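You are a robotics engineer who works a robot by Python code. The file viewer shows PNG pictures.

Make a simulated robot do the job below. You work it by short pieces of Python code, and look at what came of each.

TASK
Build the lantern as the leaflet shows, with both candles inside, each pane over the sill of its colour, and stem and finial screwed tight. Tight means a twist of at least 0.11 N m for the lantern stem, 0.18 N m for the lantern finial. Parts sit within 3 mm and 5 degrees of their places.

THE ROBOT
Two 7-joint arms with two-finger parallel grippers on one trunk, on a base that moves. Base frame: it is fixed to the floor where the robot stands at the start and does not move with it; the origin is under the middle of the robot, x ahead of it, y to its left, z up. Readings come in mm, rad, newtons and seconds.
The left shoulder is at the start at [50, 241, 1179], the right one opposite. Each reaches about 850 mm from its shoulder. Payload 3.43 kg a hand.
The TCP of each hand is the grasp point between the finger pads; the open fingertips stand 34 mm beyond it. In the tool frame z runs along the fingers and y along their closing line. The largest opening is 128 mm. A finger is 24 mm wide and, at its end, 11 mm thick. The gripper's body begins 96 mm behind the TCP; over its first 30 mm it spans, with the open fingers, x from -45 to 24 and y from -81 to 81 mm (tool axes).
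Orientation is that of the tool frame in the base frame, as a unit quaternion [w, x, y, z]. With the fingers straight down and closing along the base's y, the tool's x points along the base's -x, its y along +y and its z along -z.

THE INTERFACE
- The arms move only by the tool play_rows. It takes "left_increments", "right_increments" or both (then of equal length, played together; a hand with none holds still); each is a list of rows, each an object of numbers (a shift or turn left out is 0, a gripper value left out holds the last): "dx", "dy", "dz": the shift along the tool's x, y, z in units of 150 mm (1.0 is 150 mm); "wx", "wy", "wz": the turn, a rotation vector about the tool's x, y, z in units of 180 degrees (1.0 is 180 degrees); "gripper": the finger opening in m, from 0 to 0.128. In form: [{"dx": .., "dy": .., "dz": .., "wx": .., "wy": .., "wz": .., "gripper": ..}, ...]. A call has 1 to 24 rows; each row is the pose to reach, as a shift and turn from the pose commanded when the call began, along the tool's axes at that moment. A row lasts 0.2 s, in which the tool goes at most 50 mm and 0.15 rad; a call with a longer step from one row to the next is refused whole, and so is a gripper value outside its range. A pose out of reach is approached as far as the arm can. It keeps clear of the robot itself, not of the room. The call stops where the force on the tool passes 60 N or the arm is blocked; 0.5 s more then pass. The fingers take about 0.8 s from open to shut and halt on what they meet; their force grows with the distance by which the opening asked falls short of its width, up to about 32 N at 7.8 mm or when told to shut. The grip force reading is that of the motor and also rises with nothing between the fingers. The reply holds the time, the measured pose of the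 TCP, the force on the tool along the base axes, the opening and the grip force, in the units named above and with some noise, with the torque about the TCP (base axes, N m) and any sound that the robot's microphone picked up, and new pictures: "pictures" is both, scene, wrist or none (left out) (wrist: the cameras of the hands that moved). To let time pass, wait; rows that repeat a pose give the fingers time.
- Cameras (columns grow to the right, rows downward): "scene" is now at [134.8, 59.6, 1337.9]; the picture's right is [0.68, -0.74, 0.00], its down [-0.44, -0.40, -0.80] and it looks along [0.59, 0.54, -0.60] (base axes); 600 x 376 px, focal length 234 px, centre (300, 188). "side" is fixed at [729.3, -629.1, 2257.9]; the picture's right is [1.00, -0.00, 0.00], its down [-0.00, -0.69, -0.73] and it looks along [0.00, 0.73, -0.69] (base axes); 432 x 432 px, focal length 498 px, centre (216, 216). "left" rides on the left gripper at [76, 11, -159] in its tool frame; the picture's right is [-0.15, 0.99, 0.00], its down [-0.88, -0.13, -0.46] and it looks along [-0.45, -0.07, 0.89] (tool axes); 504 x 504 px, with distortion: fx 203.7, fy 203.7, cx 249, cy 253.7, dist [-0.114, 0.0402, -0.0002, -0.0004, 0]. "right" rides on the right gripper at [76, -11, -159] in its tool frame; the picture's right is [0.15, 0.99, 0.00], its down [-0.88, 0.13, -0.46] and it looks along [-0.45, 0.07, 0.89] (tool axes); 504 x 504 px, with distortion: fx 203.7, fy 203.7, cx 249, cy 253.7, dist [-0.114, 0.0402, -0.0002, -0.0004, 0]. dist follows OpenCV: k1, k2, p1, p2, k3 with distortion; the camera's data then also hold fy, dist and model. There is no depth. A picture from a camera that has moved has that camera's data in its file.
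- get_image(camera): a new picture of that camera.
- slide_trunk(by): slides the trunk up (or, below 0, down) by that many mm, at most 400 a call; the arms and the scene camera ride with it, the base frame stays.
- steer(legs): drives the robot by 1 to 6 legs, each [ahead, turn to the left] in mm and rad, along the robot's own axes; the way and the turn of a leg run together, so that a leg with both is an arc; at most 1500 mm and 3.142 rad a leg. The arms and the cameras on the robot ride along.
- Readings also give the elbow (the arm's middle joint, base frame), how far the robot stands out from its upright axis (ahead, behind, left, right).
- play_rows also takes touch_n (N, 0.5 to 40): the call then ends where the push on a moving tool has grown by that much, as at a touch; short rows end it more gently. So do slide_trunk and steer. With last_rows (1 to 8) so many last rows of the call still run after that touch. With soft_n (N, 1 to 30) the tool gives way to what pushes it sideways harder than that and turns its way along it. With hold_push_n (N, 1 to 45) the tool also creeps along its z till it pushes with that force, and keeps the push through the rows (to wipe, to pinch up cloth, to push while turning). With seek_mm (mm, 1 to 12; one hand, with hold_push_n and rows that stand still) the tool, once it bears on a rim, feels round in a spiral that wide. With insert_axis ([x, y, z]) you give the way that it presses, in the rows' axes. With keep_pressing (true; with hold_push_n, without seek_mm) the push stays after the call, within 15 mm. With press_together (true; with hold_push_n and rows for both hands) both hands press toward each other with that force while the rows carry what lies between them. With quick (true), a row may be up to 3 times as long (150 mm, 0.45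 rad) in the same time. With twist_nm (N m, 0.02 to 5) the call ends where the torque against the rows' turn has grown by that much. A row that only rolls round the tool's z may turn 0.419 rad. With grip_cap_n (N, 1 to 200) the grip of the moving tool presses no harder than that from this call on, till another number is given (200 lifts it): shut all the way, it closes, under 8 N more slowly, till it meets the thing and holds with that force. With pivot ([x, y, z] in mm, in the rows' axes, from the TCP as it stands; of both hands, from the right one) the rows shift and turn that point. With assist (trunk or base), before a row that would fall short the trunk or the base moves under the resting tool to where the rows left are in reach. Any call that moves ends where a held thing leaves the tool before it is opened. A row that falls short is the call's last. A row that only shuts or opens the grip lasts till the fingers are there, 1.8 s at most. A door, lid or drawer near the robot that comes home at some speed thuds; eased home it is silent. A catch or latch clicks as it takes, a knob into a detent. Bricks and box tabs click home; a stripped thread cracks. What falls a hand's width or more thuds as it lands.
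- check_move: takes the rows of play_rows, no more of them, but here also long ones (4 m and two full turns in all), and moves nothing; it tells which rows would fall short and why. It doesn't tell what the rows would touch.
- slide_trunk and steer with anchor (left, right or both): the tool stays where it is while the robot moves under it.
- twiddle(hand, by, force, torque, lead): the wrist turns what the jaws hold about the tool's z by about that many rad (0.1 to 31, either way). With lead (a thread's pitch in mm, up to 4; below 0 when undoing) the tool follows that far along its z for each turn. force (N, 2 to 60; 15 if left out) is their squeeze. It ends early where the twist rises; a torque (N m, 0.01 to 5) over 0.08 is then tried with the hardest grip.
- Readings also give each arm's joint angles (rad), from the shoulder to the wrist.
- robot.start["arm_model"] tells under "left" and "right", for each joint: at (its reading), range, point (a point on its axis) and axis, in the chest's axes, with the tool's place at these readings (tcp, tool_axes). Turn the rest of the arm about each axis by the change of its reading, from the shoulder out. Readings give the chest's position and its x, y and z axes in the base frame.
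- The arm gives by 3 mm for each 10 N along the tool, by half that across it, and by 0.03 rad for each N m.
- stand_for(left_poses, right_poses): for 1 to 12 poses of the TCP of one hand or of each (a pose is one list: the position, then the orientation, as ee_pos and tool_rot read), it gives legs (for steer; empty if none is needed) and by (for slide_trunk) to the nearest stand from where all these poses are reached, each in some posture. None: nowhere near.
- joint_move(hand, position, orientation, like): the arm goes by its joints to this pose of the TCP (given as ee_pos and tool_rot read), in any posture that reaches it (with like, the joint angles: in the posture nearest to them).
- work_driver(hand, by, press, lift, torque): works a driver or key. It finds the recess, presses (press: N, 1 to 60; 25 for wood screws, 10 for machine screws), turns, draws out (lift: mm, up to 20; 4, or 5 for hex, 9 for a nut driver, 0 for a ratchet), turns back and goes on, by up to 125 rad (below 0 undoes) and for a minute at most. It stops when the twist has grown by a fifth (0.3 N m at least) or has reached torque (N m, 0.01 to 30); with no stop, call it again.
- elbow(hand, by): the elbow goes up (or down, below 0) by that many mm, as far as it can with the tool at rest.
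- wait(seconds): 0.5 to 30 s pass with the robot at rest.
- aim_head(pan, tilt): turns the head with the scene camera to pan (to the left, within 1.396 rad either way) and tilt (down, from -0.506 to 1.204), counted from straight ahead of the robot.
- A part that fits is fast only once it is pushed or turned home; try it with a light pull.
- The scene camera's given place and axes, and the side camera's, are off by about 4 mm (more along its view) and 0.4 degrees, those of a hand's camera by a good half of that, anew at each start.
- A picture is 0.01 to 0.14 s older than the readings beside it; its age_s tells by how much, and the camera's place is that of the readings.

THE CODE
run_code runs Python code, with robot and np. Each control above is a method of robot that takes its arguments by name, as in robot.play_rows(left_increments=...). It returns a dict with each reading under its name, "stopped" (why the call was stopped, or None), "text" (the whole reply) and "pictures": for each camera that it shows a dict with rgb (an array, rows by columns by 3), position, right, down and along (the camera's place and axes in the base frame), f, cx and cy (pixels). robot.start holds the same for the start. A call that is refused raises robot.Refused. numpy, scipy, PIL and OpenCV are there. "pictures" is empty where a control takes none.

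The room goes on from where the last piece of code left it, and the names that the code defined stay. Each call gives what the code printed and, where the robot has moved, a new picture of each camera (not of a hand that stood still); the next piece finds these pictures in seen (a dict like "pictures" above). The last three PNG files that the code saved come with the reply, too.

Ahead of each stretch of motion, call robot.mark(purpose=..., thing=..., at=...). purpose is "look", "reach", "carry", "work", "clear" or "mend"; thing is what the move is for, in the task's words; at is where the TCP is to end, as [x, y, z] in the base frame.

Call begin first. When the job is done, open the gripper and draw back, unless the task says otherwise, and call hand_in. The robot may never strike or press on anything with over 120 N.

Request:
begin()

```text
The code runs in /workdir/runs/start0.
t: 0.0
left_ee_pos: [344.8, 493.6, 1153.5]
left_tool_rot: [0.001, 0.0, 1.0, -0.001]
left_wrist_force: [-0.9, 0.6, 0.4]
left_ft_torque: [-0.01, 0.01, 0.01]
left_grip_width: 128.3
left_gripper_force: 0.1
left_joint angles: [0.136, 2.075, 0.084, 1.662, 2.096, -1.735, 0.122]
left_elbow: [50.0, 511.2, 1330.4]
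right_ee_pos: [301.0, 48.5, 1165.8]
right_tool_rot: [-0.001, -0.001, 1.0, 0.0]
right_wrist_force: [1.4, 0.4, 0.2]
right_ft_torque: [-0.02, 0.0, -0.03]
right_grip_width: 127.9
right_gripper_force: 0.0
right_joint angles: [1.908, 0.017, -1.164, 1.653, -1.175, 1.929, -1.363]
right_elbow: [340.7, -227.7, 1288.6]
trunk travel left (down, up): [-350.0, 51.0]
robot x, y, heading: [0.2, -3.6, -0.002]
stands out: [403.0, 280.0, 575.0, 300.0]
chest position: [-0.2, -0.1, 1179.7]
chest axes: [[1.0, 0.0, 0.0], [0.0, 1.0, 0.0], [0.0, 0.0, 1.0]]
head pan, tilt: [0.744, 0.642]
at 0 s; pictures: scene, right, left, side
```

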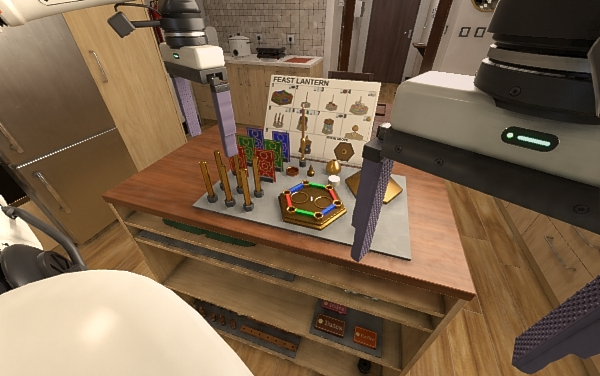

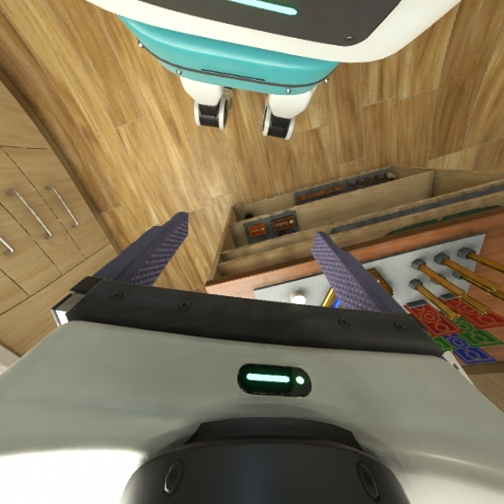

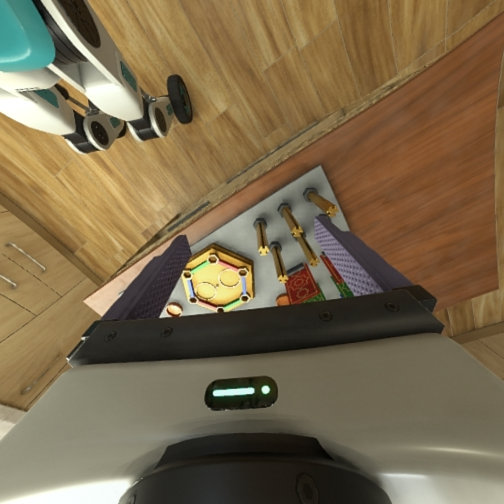

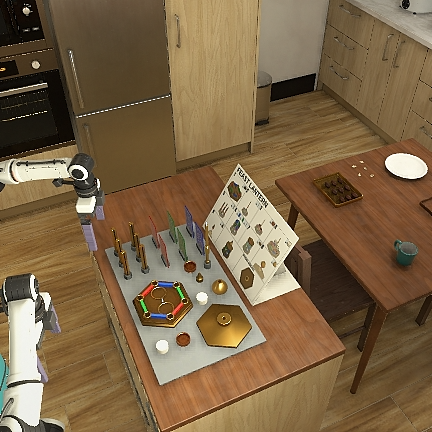

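```python
import numpy as np, cv2, json, os
from PIL import Image
S=robot.start
print(S.keys())
for k,v in S['pictures'].items():
    print(k,{a:(b if a!='rgb' else b.shape) for a,b in v.items()})
print(S['arm_model'])
def crop(img,x0,y0,x1,y1,s,name):
    c=img[y0:y1,x0:x1]
    c=cv2.resize(c,None,fx=s,fy=s,interpolation=cv2.INTER_CUBIC)
    Image.fromarray(c).save(name)
crop(S['pictures']['scene']['rgb'],255,65,395,175,8,'a.png')
crop(S['pictures']['scene']['rgb'],185,100,425,270,5,'b.png')
crop(S['pictures']['side']['rgb'],90,150,320,400,5,'c.png')
print(os.getcwd(),os.listdir('.'))
```

```text
dict_keys(['stopped', 'text', 't', 'left_ee_pos', 'left_tool_rot', 'left_wrist_force', 'left_ft_torque', 'left_grip_width', 'left_gripper_force', 'left_joint angles', 'left_elbow', 'right_ee_pos', 'right_tool_rot', 'right_wrist_force', 'right_ft_torque', 'right_grip_width', 'right_gripper_force', 'right_joint angles', 'right_elbow', 'trunk travel left (down, up)', 'robot x, y, heading', 'stands out', 'chest position', 'chest axes', 'head pan, tilt', 'pictures', 'arm_model'])
scene {'position': array([ 134.8,   59.6, 1337.9]), 'right': array([ 0.6764, -0.7366,  0.    ]), 'down': array([-0.4408, -0.4048, -0.8012]), 'along': array([ 0.5901,  0.5419, -0.5984]), 'f': 234.0, 'cx': 300.0, 'cy': 188.0, 'age_s': 0.052, 'rgb': (376, 600, 3)}
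right {'position': array([ 223.2,   35.8, 1323.7]), 'right': array([-1.466e-01,  9.892e-01,  5.000e-04]), 'down': array([0.8815, 0.1304, 0.4539]), 'along': array([ 0.4489,  0.0671, -0.8911]), 'f': 203.7, 'cx': 249.0, 'cy': 253.7, 'fy': 203.7, 'dist': array([-0.114 ,  0.0402, -0.0002, -0.0004,  0.    ]), 'model': 'radial', 'age_s': 0.047, 'rgb': (504, 504, 3)}
left {'position': array([ 267.7,  505.2, 1312.8]), 'right': array([ 0.1466,  0.9892, -0.0011]), 'down': array([ 0.8804, -0.1299,  0.4561]), 'along': array([ 0.451 , -0.0677, -0.8899]), 'f': 203.7, 'cx': 249.0, 'cy': 253.7, 'fy': 203.7, 'dist': array([-0.114 ,  0.0402, -0.0002, -0.0004,  0.    ]), 'model': 'radial', 'age_s': 0.023, 'rgb': (504, 504, 3)}
side {'position': array([ 729.3, -629.1, 2257.9]), 'right': array([ 1.e+00, -4.e-04,  0.e+00]), 'down': array([-3.000e-04, -6.868e-01, -7.268e-01]), 'along': array([ 3.000e-04,  7.268e-01, -6.868e-01]), 'f': 497.6, 'cx': 216.0, 'cy': 216.0, 'age_s': 0.046, 'rgb': (432, 432, 3)}
{'left': {'at': [0.13526, 2.0745, 0.0843, 1.6619, 2.09649, -1.73451, 0.12235], 'range': [[-1.15192, 2.96706], [-0.40143, 2.56563], [-2.56563, 2.56563], [0.03491, 2.51327], [-2.86234, 2.86234], [-2.00713, 2.00713], [-3.00197, 3.00197]], 'point': [[50.0, 176.8, 0.0], [50.0, 241.2, 0.0], [43.9, 322.6, 44.5], [49.4, 511.8, 152.4], [143.9, 517.7, 178.0], [343.6, 493.2, 211.2], [343.6, 493.2, 156.2]], 'axis': [[0.0, -1.0, 0.0], [0.9909, 0.0, 0.1349], [0.0651, -0.8758, -0.4782], [0.2011, 0.4809, -0.8534], [-0.9793, 0.1201, -0.1631], [-0.1217, -0.9926, 0.0], [-0.0002, 0.0, 1.0]], 'slides': [False, False, False, False, False, False, False], 'tcp': [343.7, 493.2, -24.8], 'tool_axes': [[-1.0, -0.0002, -0.0002], [-0.0002, 1.0, 0.0], [0.0002, 0.0, -1.0]]}, 'right': {'at': [1.90852, 0.0178, -1.16379, 1.65283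, -1.17496, 1.92841, -1.3638], 'range': [[-1.15192, 2.96706], [-0.40143, 2.56563], [-2.56563, 2.56563], [0.03491, 2.51327], [-2.86234, 2.86234], [-2.00713, 2.00713], [-3.00197, 3.00197]], 'point': [[50.0, -176.7, 0.0], [50.0, -241.1, 0.0], [137.7, -242.8, 30.8], [340.1, -228.3, 110.3], [340.3, -139.1, 151.1], [301.0, 47.8, 222.6], [301.0, 47.9, 167.6]], 'axis': [[0.0, -1.0, 0.0], [0.3313, 0.0, -0.9435], [0.9434, -0.0178, 0.3312], [-0.3108, -0.3957, 0.8642], [-0.1926, 0.9166, 0.3505], [-0.9786, -0.2056, -0.0001], [0.0, 0.0004, -1.0]], 'slides': [False, False, False, False, False, False, False], 'tcp': [301.0, 47.9, -13.4], 'tool_axes': [[-1.0, -0.0001, 0.0], [-0.0001, 1.0, 0.0004], [0.0, 0.0004, -1.0]]}}
/workdir/runs/start0 ['now.json', '.link', '.new', 'a.png', '.mark', 'c.png', '.shown', 'printed.txt', 'pics', 'b.png']
at 0 s; pictures: a.png, b.png, c.png
```

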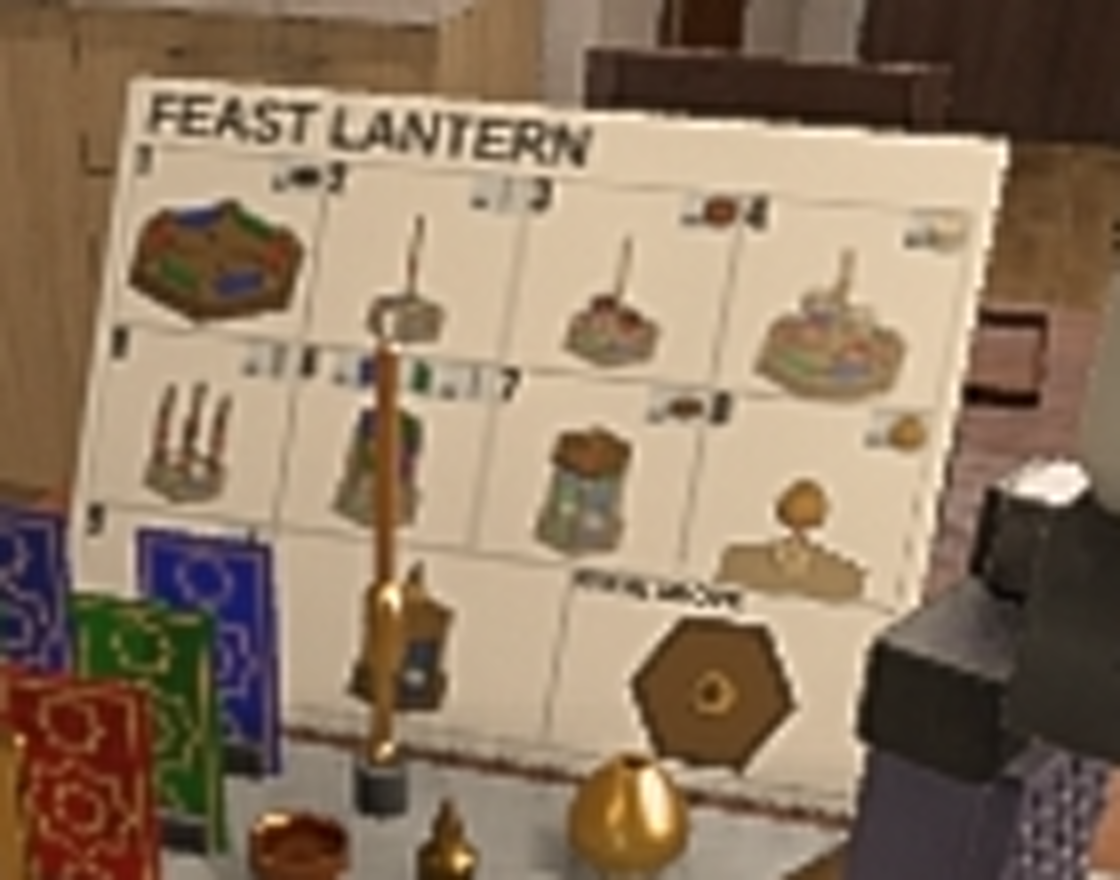

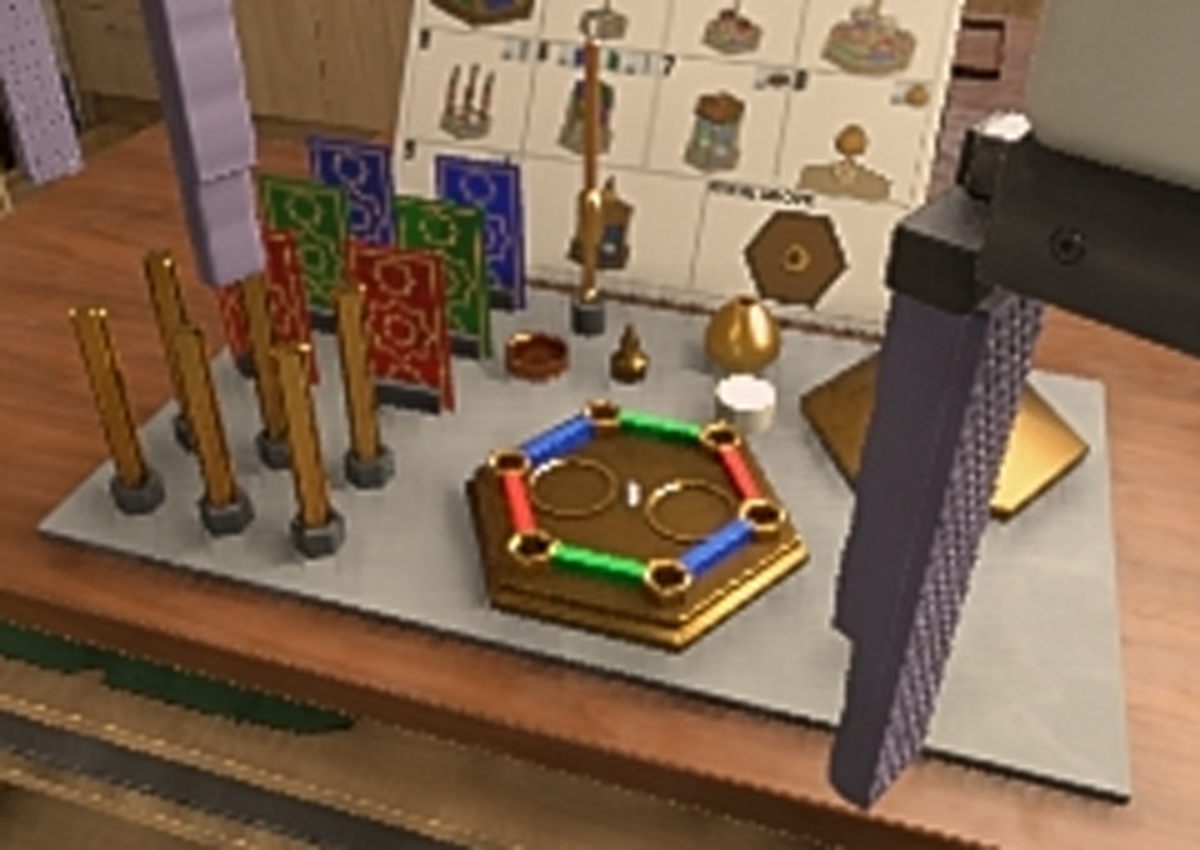

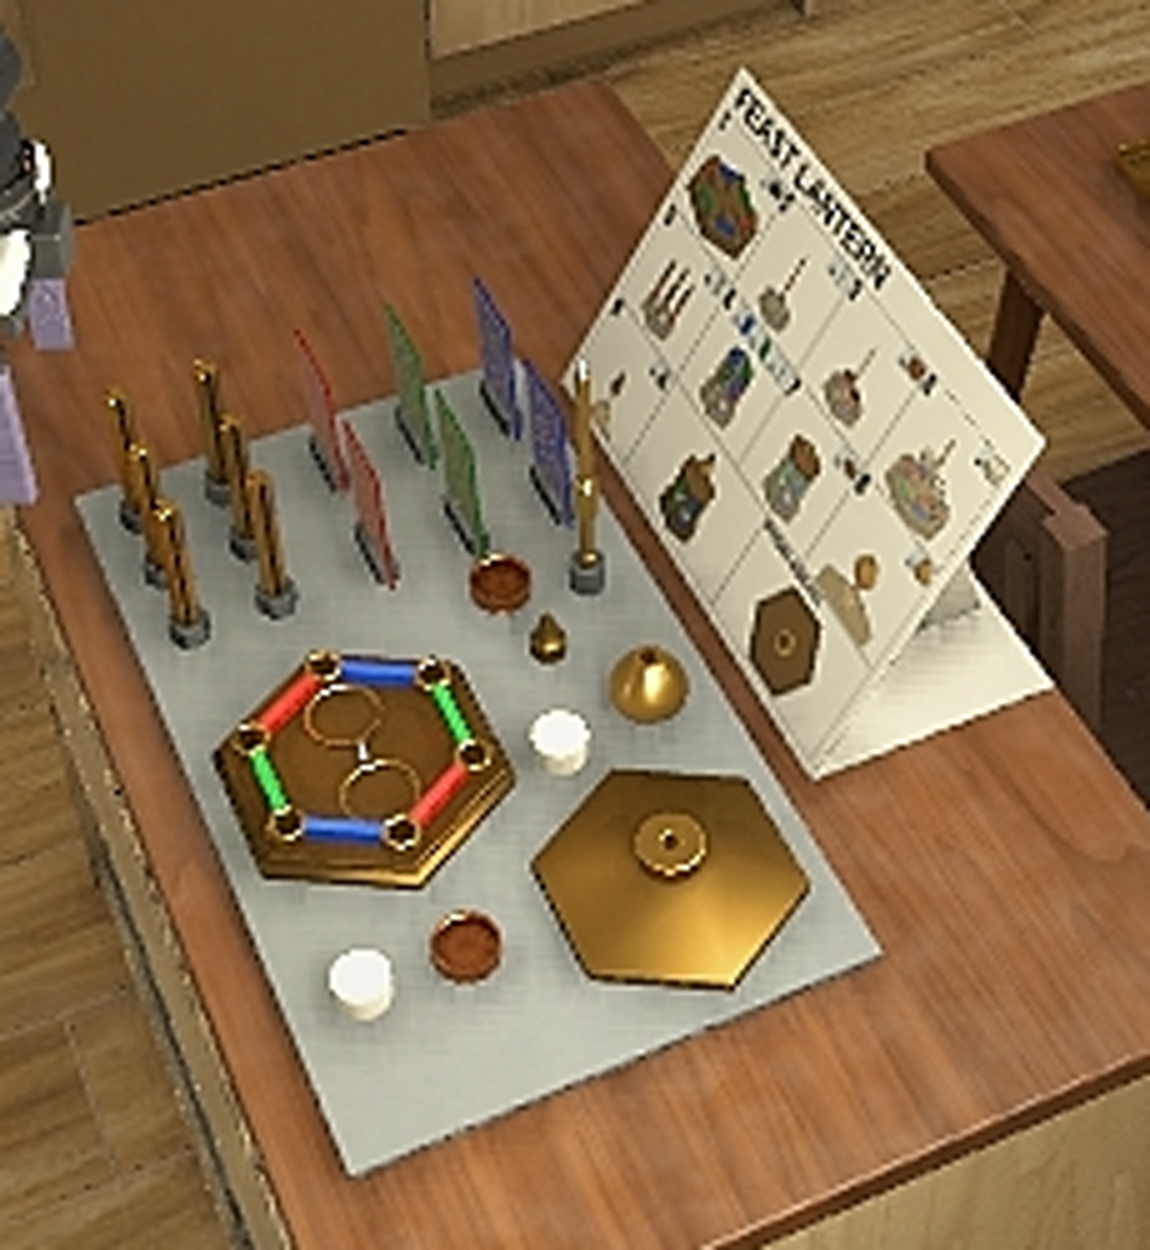

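```python
import time
from scipy.spatial.transform import Rotation as Rot
from scipy.optimize import least_squares
r=robot.get_image(camera='scene'); print(r.keys()); print(r['text'])
def grab(cam,n=6):
    ps=[robot.get_image(camera=cam)['pictures'][cam] for i in range(n)]
    p=dict(ps[-1]); p['rgb']=np.mean([q['rgb'].astype(np.float32) for q in ps],0)
    for k in ['position','right','down','along']:
        p[k]=np.mean([q[k] for q in ps],0)
    p['sd']=np.std([q['rgb'].astype(np.float32) for q in ps],0).mean()
    p['psd']=np.std([q['position'] for q in ps],0)
    return p
t0=time.time()
P0={c:grab(c,8) for c in ['scene','side','left','right']}
print(time.time()-t0,[(c,P0[c]['sd'],P0[c]['psd']) for c in P0])
def u8(a): return np.clip(a,0,255).astype(np.uint8)
def crop(img,x0,y0,x1,y1,s,name,grid=0,gamma=1.0):
    c=np.asarray(img,dtype=np.float32)[y0:y1,x0:x1]
    c=cv2.resize(c,None,fx=s,fy=s,interpolation=cv2.INTER_CUBIC)
    c=u8(255*(np.clip(c,0,255)/255)**gamma).copy()
    if grid:
        for x in range((x0//grid+1)*grid,x1,grid):
            X=int((x-x0+0.5)*s); cv2.line(c,(X,0),(X,8),(255,255,0),1); cv2.putText(c,str(x),(X-12,20),0,0.4,(255,255,0),1)
        for y in range((y0//grid+1)*grid,y1,grid):
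            Y=int((y-y0+0.5)*s); cv2.line(c,(0,Y),(8,Y),(255,255,0),1); cv2.putText(c,str(y),(10,Y+4),0,0.4,(255,255,0),1)
    if name: Image.fromarray(c).save(name)
    return c
crop(P0['left']['rgb'],150,155,370,325,6,'a.png',10)
crop(P0['right']['rgb'],240,230,504,380,5,'b.png',10)
crop(P0['scene']['rgb'],255,65,395,175,8,'c.png',10)
```

```text
dict_keys(['stopped', 'text', 'taken', 'pictures'])
taken
26.07698893547058 [('scene', np.float32(0.687938), array([2.84217094e-14, 7.10542736e-15, 2.27373675e-13])), ('side', np.float32(0.6851672), array([1.13686838e-13, 0.00000000e+00, 0.00000000e+00])), ('left', np.float32(4.8956747), array([0.00000000e+00, 5.68434189e-14, 0.00000000e+00])), ('right', np.float32(4.645562), array([2.84217094e-14, 7.10542736e-15, 0.00000000e+00]))]
at 0 s; pictures: a.png, b.png, c.png
```

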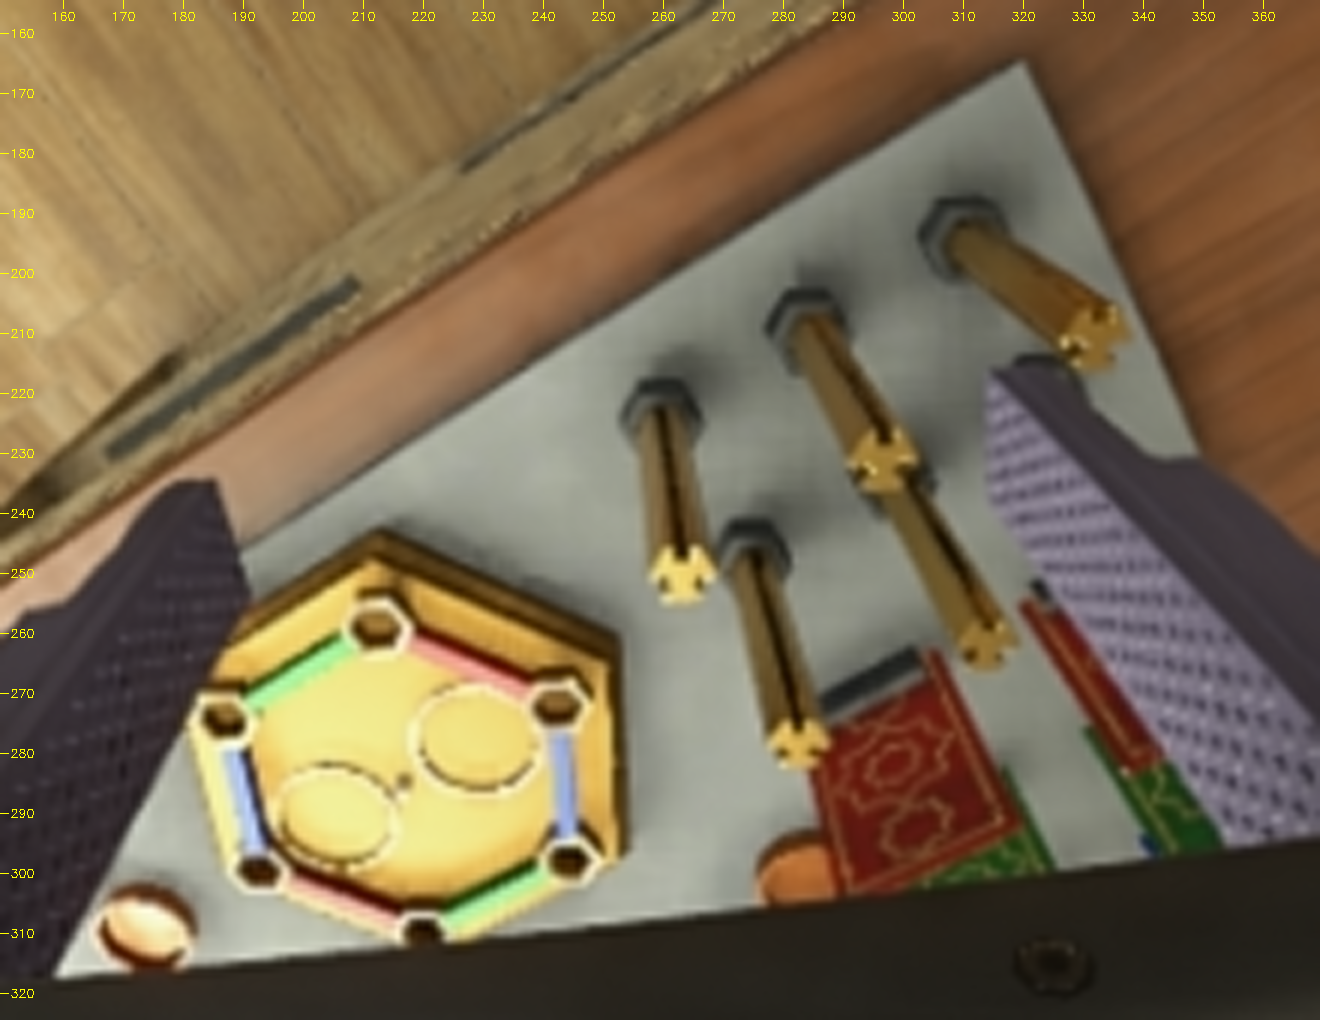

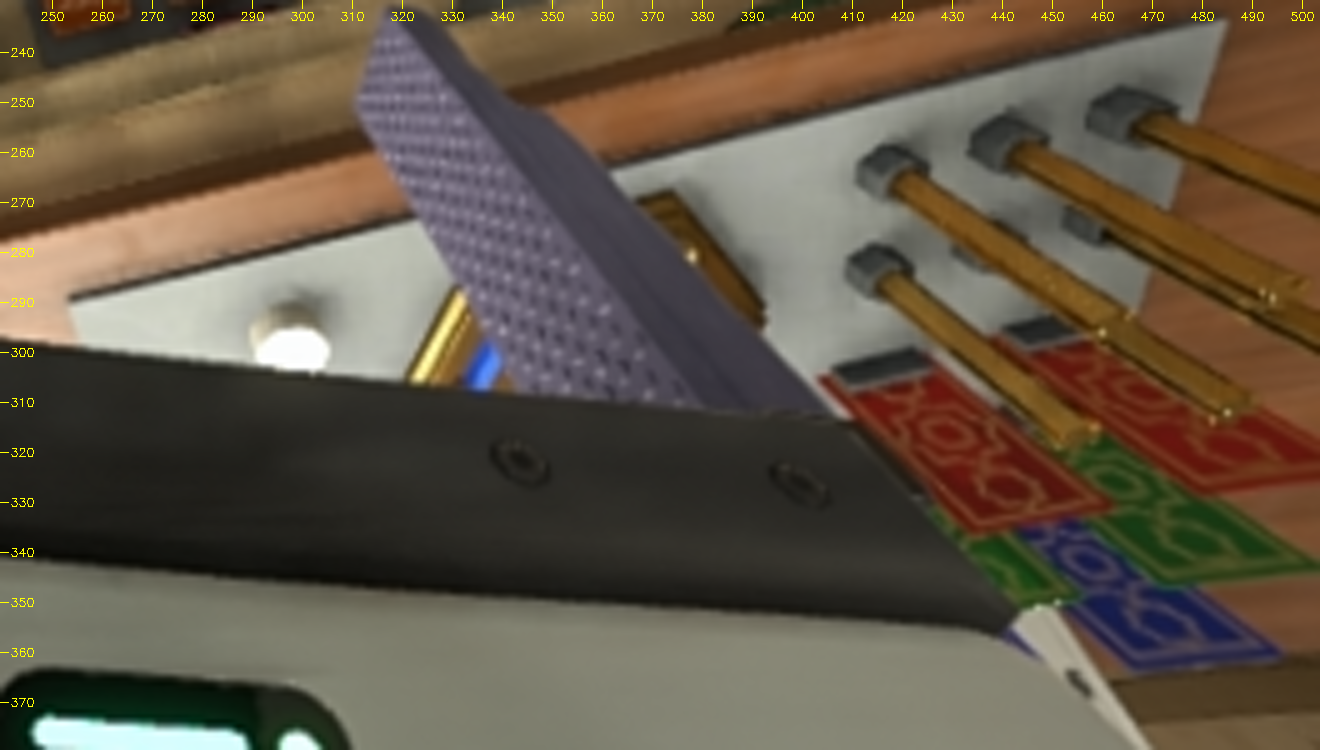

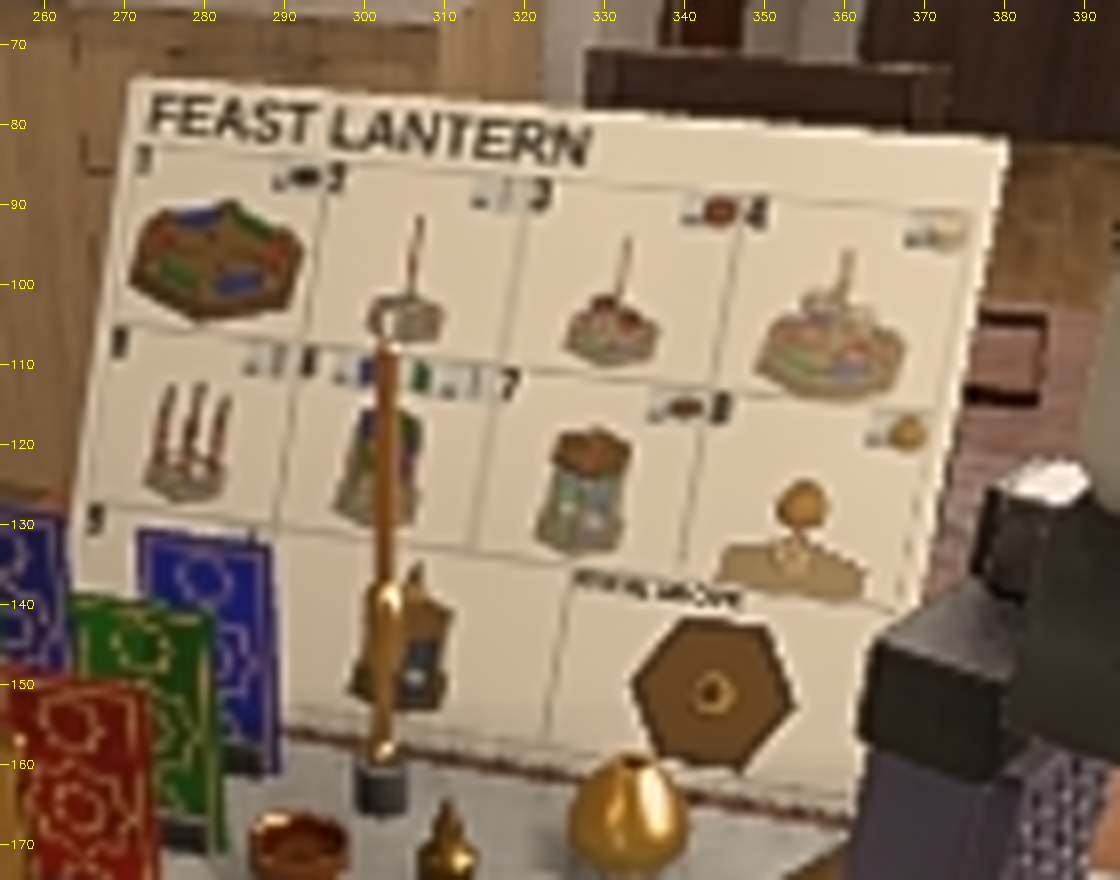

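```python
crop(P0['scene']['rgb'],185,120,305,235,10,'a.png',5)
crop(P0['scene']['rgb'],270,95,420,265,7,'b.png',5)
crop(P0['side']['rgb'],100,200,240,340,9,'c.png',5)
```

```text
at 0 s; pictures: a.png, b.png, c.png
```

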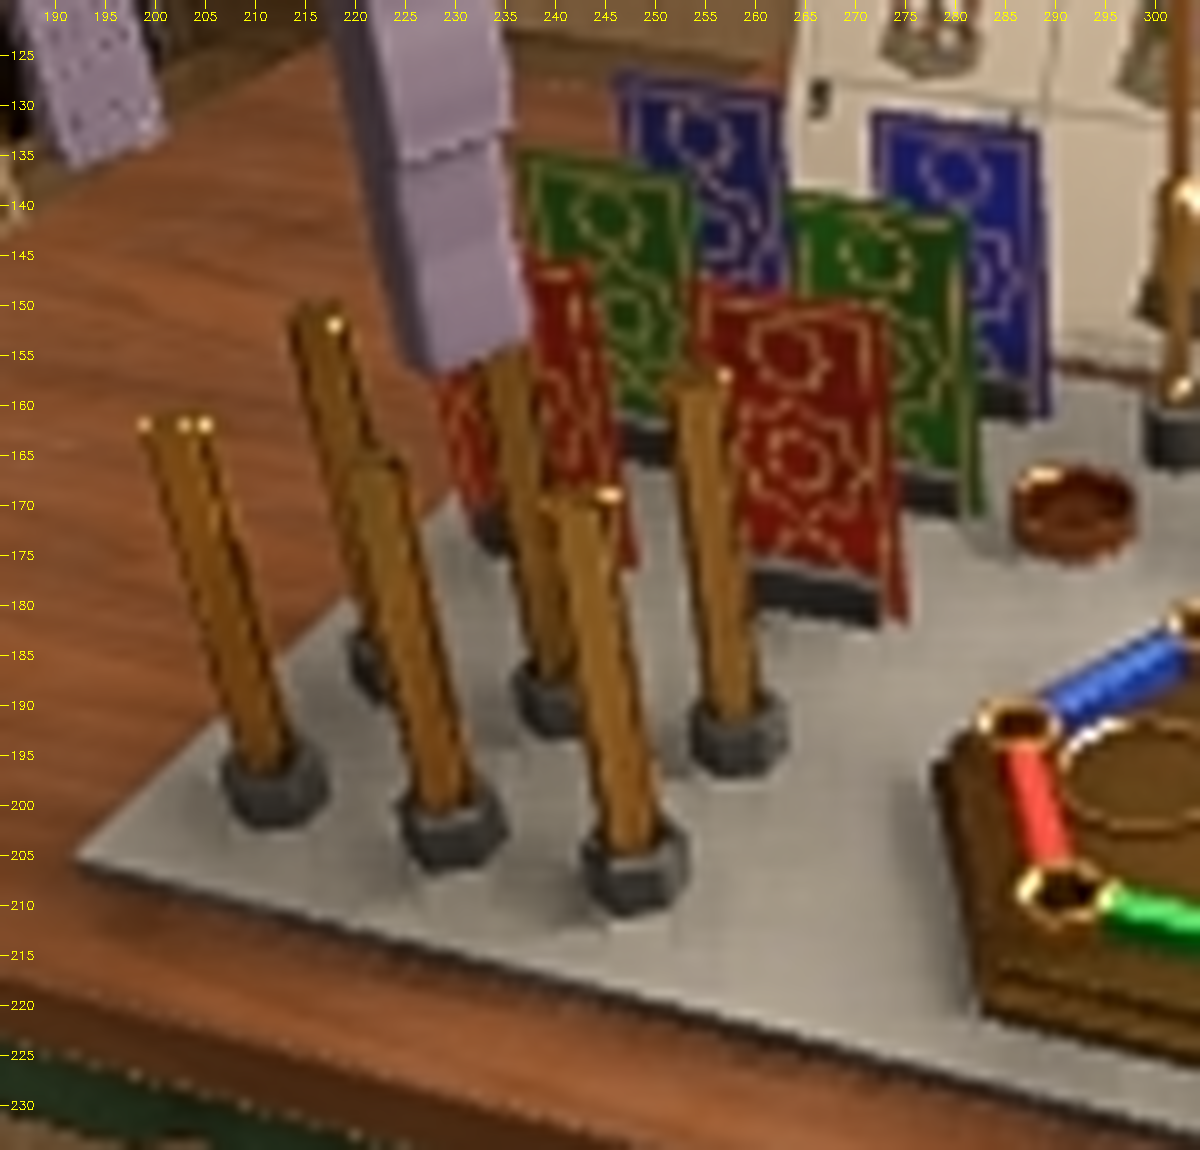

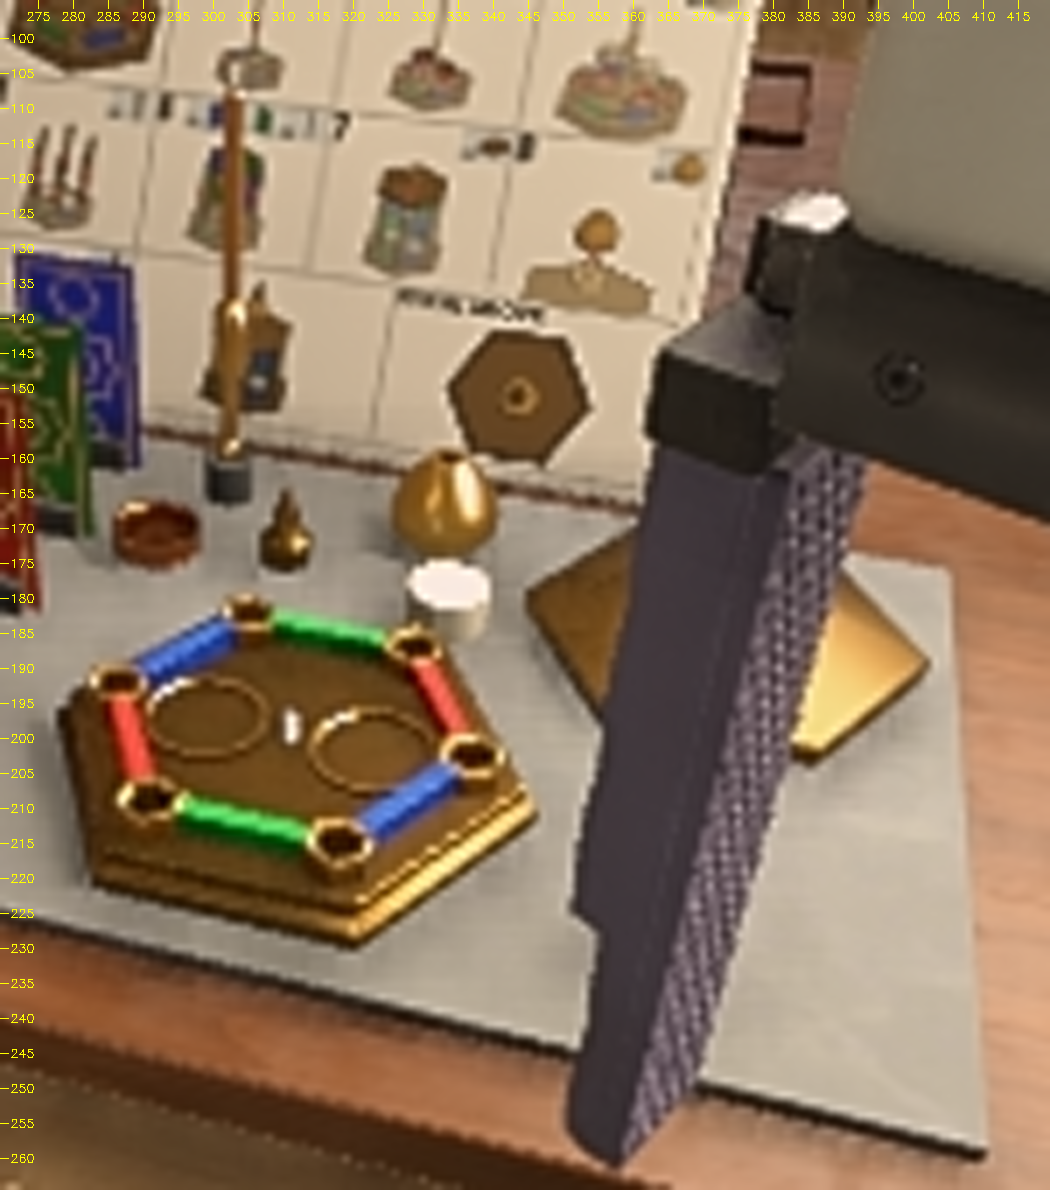

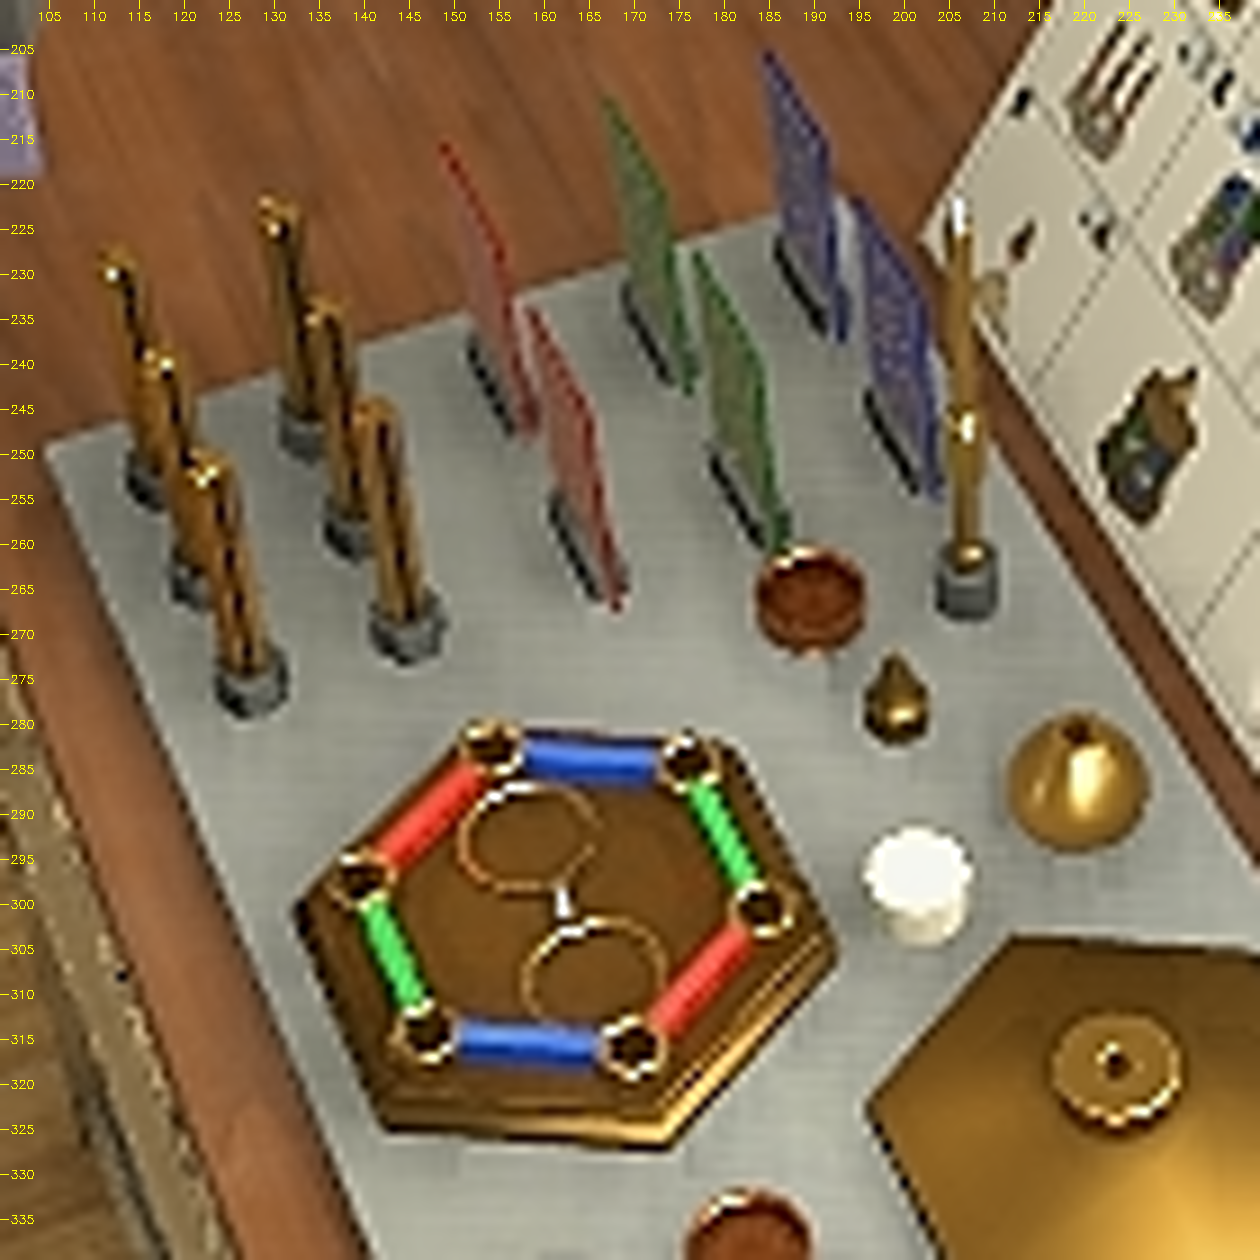

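```python
def camR(p): return np.array([p['right'],p['down'],p['along']])
def proj(p,X):
    X=np.asarray(X,float); c=(X-p['position'])@camR(p).T
    x=c[...,0]/c[...,2]; y=c[...,1]/c[...,2]
    if 'dist' in p:
        k1,k2,p1,p2,k3=p['dist']; r2=x*x+y*y; g=1+k1*r2+k2*r2*r2+k3*r2**3
        x,y=x*g+2*p1*x*y+p2*(r2+2*x*x), y*g+p1*(r2+2*y*y)+2*p2*x*y
    return np.stack([p['cx']+p['f']*x,p['cy']+p.get('fy',p['f'])*y],-1)
def ray(p,uv):
    x=(uv[0]-p['cx'])/p['f']; y=(uv[1]-p['cy'])/p.get('fy',p['f'])
    if 'dist' in p:
        k1,k2,p1,p2,k3=p['dist']; xd,yd=x,y
        for i in range(30):
            r2=x*x+y*y; g=1+k1*r2+k2*r2*r2+k3*r2**3
            x,y=(xd-(2*p1*x*y+p2*(r2+2*x*x)))/g,(yd-(p1*(r2+2*y*y)+2*p2*x*y))/g
    d=np.array([x,y,1.])@camR(p); return d/np.linalg.norm(d)
def onz(p,uv,z):
    d=ray(p,uv); return p['position']+d*(z-p['position'][2])/d[2]
def tri(obs):
    A=np.zeros((3,3)); b=np.zeros(3)
    for p,uv in obs:
        d=ray(p,uv); M=np.eye(3)-np.outer(d,d); A+=M; b+=M@p['position']
    X=np.linalg.solve(A,b)
    X=least_squares(lambda X:np.concatenate([proj(p,X)-uv for p,uv in obs]),X).x
    return X,[np.round(proj(p,X)-uv,1) for p,uv in obs]
np.set_printoptions(precision=2,suppress=True,linewidth=160)
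sa=lambda x,y:('scene',np.array([185+x/10,120+y/10]))
sb=lambda x,y:('scene',np.array([270+x/7,95+y/7]))
sc=lambda x,y:('side',np.array([100+x/9,200+y/9]))
sd=lambda x,y:('side',np.array([90+x/5,150+y/5]))
la=lambda x,y:('left',np.array([150+x/6,155+y/6]))
ra=lambda x,y:('right',np.array([240+x/5,230+y/5]))
OB0={
 'matNL':[sa(75,855),sc(45,452),la(1025,60),ra(1228,20)],
 'matNR':[sb(987,1152),sd(355,1175),ra(68,297)],
 'matFR':[sb(950,568),sd(882,951)],
 'sock0':[sb(150,800),sc(360,878),la(378,628)],
 'sock1':[sb(120,682),sc(492,745),la(556,705)],
 'sock2':[sb(246,611),sc(687,757),la(570,860)],
 'sock3':[sb(413,645),sc(762,910),la(424,932)],
 'sock4':[sb(472,755),sc(632,1047),la(260,870)],
 'sock5':[sb(340,843),sc(428,1033),la(224,718)],
 'stud':[sb(292,712),sc(561,892),la(404,781)],
 'postA':[sa(176,424),sc(118,265),la(1092,336)],
 'postB':[sa(375,456),sc(160,358),la(884,461),ra(1278,287)],
 'postC':[sa(582,498),sc(209,466),la(682,577),ra(1115,323)],
 'postD':[sa(317,313),sc(277,215)],
 'postE':[sc(325,312),la(985,643),ra(1228,405)],
 'postF':[sa(700,380),sc(376,412),la(798,743),ra(1075,430)],
 'stemtop':[sb(232,50),sc(958,200)],
 'stemknob':[sb(233,310),sc(962,420)],
 'stemhold':[sb(229,455),sc(967,565)],
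 'finialtop':[sb(287,488),sc(894,655)],
 'dometop':[sb(449,457),sc(1078,733)],
 'candle1':[sb(449,583),sc(918,873)],
 'candle2':[sd(361,975),ra(293,350)],
 'cup1':[sb(157,525),sc(811,597)],
 'cup2':[sd(466,942),la(146,928)],
 'roofc1':[sb(527,597),sc(866,1108)],
 'roofc2':[sb(928,661),sd(735,988)],
 'red2TR':[sa(885,305),sc(594,415),ra(975,535),la(850,905)],
 'red2TL':[sa(693,280),sc(532,308),ra(1115,510),la(1022,830)],
 'red2BR':[sa(905,623),sc(617,608),ra(820,378)],
 'green2TR':[sa(965,212),sc(765,378)],
 'blue2TR':[sa(1038,128),sc(925,310)],
 'blue2TL':[sa(872,112),sc(855,200)],
 'blue1TL':[sa(614,70),sc(766,52),ra(1282,655)],
 'green1TL':[sa(520,150),sc(606,95)],
 'leafTL':[('scene',np.array([255+132/8,65+77/8])),sd(742,68)],
 'leafTR':[('scene',np.array([255+1010/8,65+140/8])),sd(1045,440)],
}
X0={}
for k,v in OB0.items():
    X0[k],e=tri([(P0[c],uv) for c,uv in v]); print(k,X0[k],*e)
```

```text
matNL [306.81 642.93 886.52] [ 0.9 -0.6] [-1.8 -1.4] [ 0.4 -1.5] [-1.3  1.4]
matNR [563.37  99.42 870.78] [-0.9 -0.1] [-0.8  1.5] [0.  1.4]
matFR [889.99 250.06 880.39] [-0.3 -0.5] [-0.1  0.5]
sock0 [471.47 394.73 913.85] [ 1.5 -0.7] [-1.1  0.2] [ 0.7 -0.7]
sock1 [514.93 455.28 914.81] [ 1.2 -0.6] [-1.2  0.6] [ 0.8 -0.3]
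sock2 [589.9  449.36 915.48] [ 1.5 -0.7] [-1.1  0.5] [ 0.9 -0.4]
sock3 [621.91 380.34 913.34] [ 1.5 -0.6] [-1.   0.2] [ 0.9 -0.5]
sock4 [577.98 318.93 913.84] [ 1.4 -0.8] [-1.   0.2] [ 0.9 -0.6]
sock5 [502.75 325.68 913.27] [ 1.5 -0.7] [-1.4  0.2] [ 1.  -0.5]
stud [545.84 388.48 912.85] [0.7 0.4] [-1.3  0.3] [0.9 0.7]
postA [ 363.23  617.17 1017.39] [ 2.  -0.3] [-0.9 -0.5] [ 0.4 -0.7]
postB [ 386.29  563.03 1018.95] [ 0.8 -0.2] [-1.3 -0.1] [ 0.3 -2.3] [-0.8  2.9]
postC [ 411.19  507.93 1020.32] [ 0.6 -1. ] [-1.8 -0.6] [ 0.4 -2.1] [-1.4  2.4]
postD [ 422.28  652.64 1012.46] [0.6 0.5] [-0.4 -0.9]
postE [ 446.24  589.27 1018.25] [-1.3 -0.3] [ 0.3 -1.4] [-1.   2.2]
postF [ 471.11  535.44 1017.54] [ 0.6 -0.4] [-1.6  0. ] [ 0.5 -1.9] [-1.   2.5]
stemtop [ 696.95  559.25 1111.35] [0.7 0.7] [-0.3 -1. ]
stemknob [697.9  560.97 986.21] [0. 0.] [-0.  -0.1]
stemhold [698.64 562.34 901.58] [0.3 0.3] [-0.1 -0.4]
finialtop [671.35 499.97 919.29] [0.2 0.2] [-0.  -0.3]
dometop [742.67 455.32 924.82] [-0. -0.] [0. 0.]
candle1 [682.25 408.63 900.08] [0.1 0.1] [-0.  -0.1]
candle2 [560.91 224.05 893.49] [-0.1  0.7] [0.5 0.3]
cup1 [635.91 555.07 890.42] [0.3 0.3] [-0.1 -0.4]
cup2 [623.13 245.99 895.99] [-0.9  0.7] [0.7 0.8]
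roofc1 [666.4  336.16 906.45] [5.2 7.5] [ 0.5 -9.6]
roofc2 [795.49 221.38 886.81] [0. 0.] [ 0. -0.]
red2TR [ 551.16  550.11 1003.32] [0.3 0. ] [-1.7 -0.6] [-1.3  1.2] [ 0.7 -0.6]
red2TL [ 523.81  605.47 1006.05] [ 0.8 -0.9] [-1.4 -0.7] [-1.2  1.6] [ 0.5 -1.6]
red2BR [555.97 561.6  876.81] [-0.4 -0. ] [-0.2 -0.5] [-0.7  0.2]
green2TR [619.31 582.55 995.53] [1.1 1.2] [-0.5 -1.7]
blue2TR [682.02 613.06 997.9 ] [0.6 0.6] [-0.2 -0.8]
blue2TL [653.38 671.28 998.16] [0. 0.] [-0. -0.]
blue1TL [ 610.43  765.44 1000.15] [-0.   0.2] [-0.8 -1.3] [-0.6  0.2]
green1TL [547.82 734.97 998.42] [0.2 0.2] [-0.1 -0.3]
leafTL [ 812.03  835.79 1140.07] [0.2 0.1] [-0.1 -0.2]
leafTR [ 988.94  451.7  1140.68] [-0.2 -0.3] [0.1 0.3]
at 0 s; pictures: none, as the robot has not moved
```

```python
crop(P0['left']['rgb'],0,0,260,220,5,'a.png',10)
crop(P0['right']['rgb'],100,0,400,200,4,'b.png',10)
crop(P0['side']['rgb'],0,120,432,432,3,'c.png',20)
th=np.radians(25.2)
A=np.array([np.cos(th),np.sin(th),0]); L=np.array([-np.sin(th),np.cos(th),0])
for k,X in X0.items(): print(k,round(X@A),round(X@L),round(X[2]))
for uv in [(104,200),(474,294),(441,177),(291,97)]:
    X=onz(P0['scene'],uv,872); print(uv,X,X@A,X@L)
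```

```text
matNL 551 451 887
matNR 552 -150 871
matFR 912 -153 880
sock0 595 156 914
sock1 660 193 915
sock2 725 155 915
sock3 725 79 913
sock4 659 42 914
sock5 594 81 913
stud 659 119 913
postA 591 404 1017
postB 589 345 1019
postC 588 285 1020
postD 660 411 1012
postE 655 343 1018
postF 654 284 1018
stemtop 869 209 1111
stemknob 870 210 986
stemhold 872 211 902
finialtop 820 167 919
dometop 866 96 925
candle1 791 79 900
candle2 603 -36 893
cup1 812 231 890
cup2 669 -43 896
roofc1 746 20 906
roofc2 814 -138 887
red2TR 733 263 1003
red2TL 732 325 1006
red2BR 742 271 877
green2TR 808 263 996
blue2TR 878 264 998
blue2TL 877 329 998
blue1TL 878 433 1000
green1TL 809 432 998
leafTL 1091 410 1140
leafTR 1087 -12 1141
(104, 200) [135.48 888.78 872.  ] 501.01366392068115 746.5079378854235
(474, 294) [567.77 -32.09 872.  ] 500.0675229272564 -270.7826066938623
(441, 177) [980.96 156.88 872.  ] 954.3908995369192 -275.7225262357276
(291, 97) [1329.52 1241.56  872.  ] 1731.6191161046968 557.317992489821
at 0 s; pictures: a.png, b.png, c.png
```

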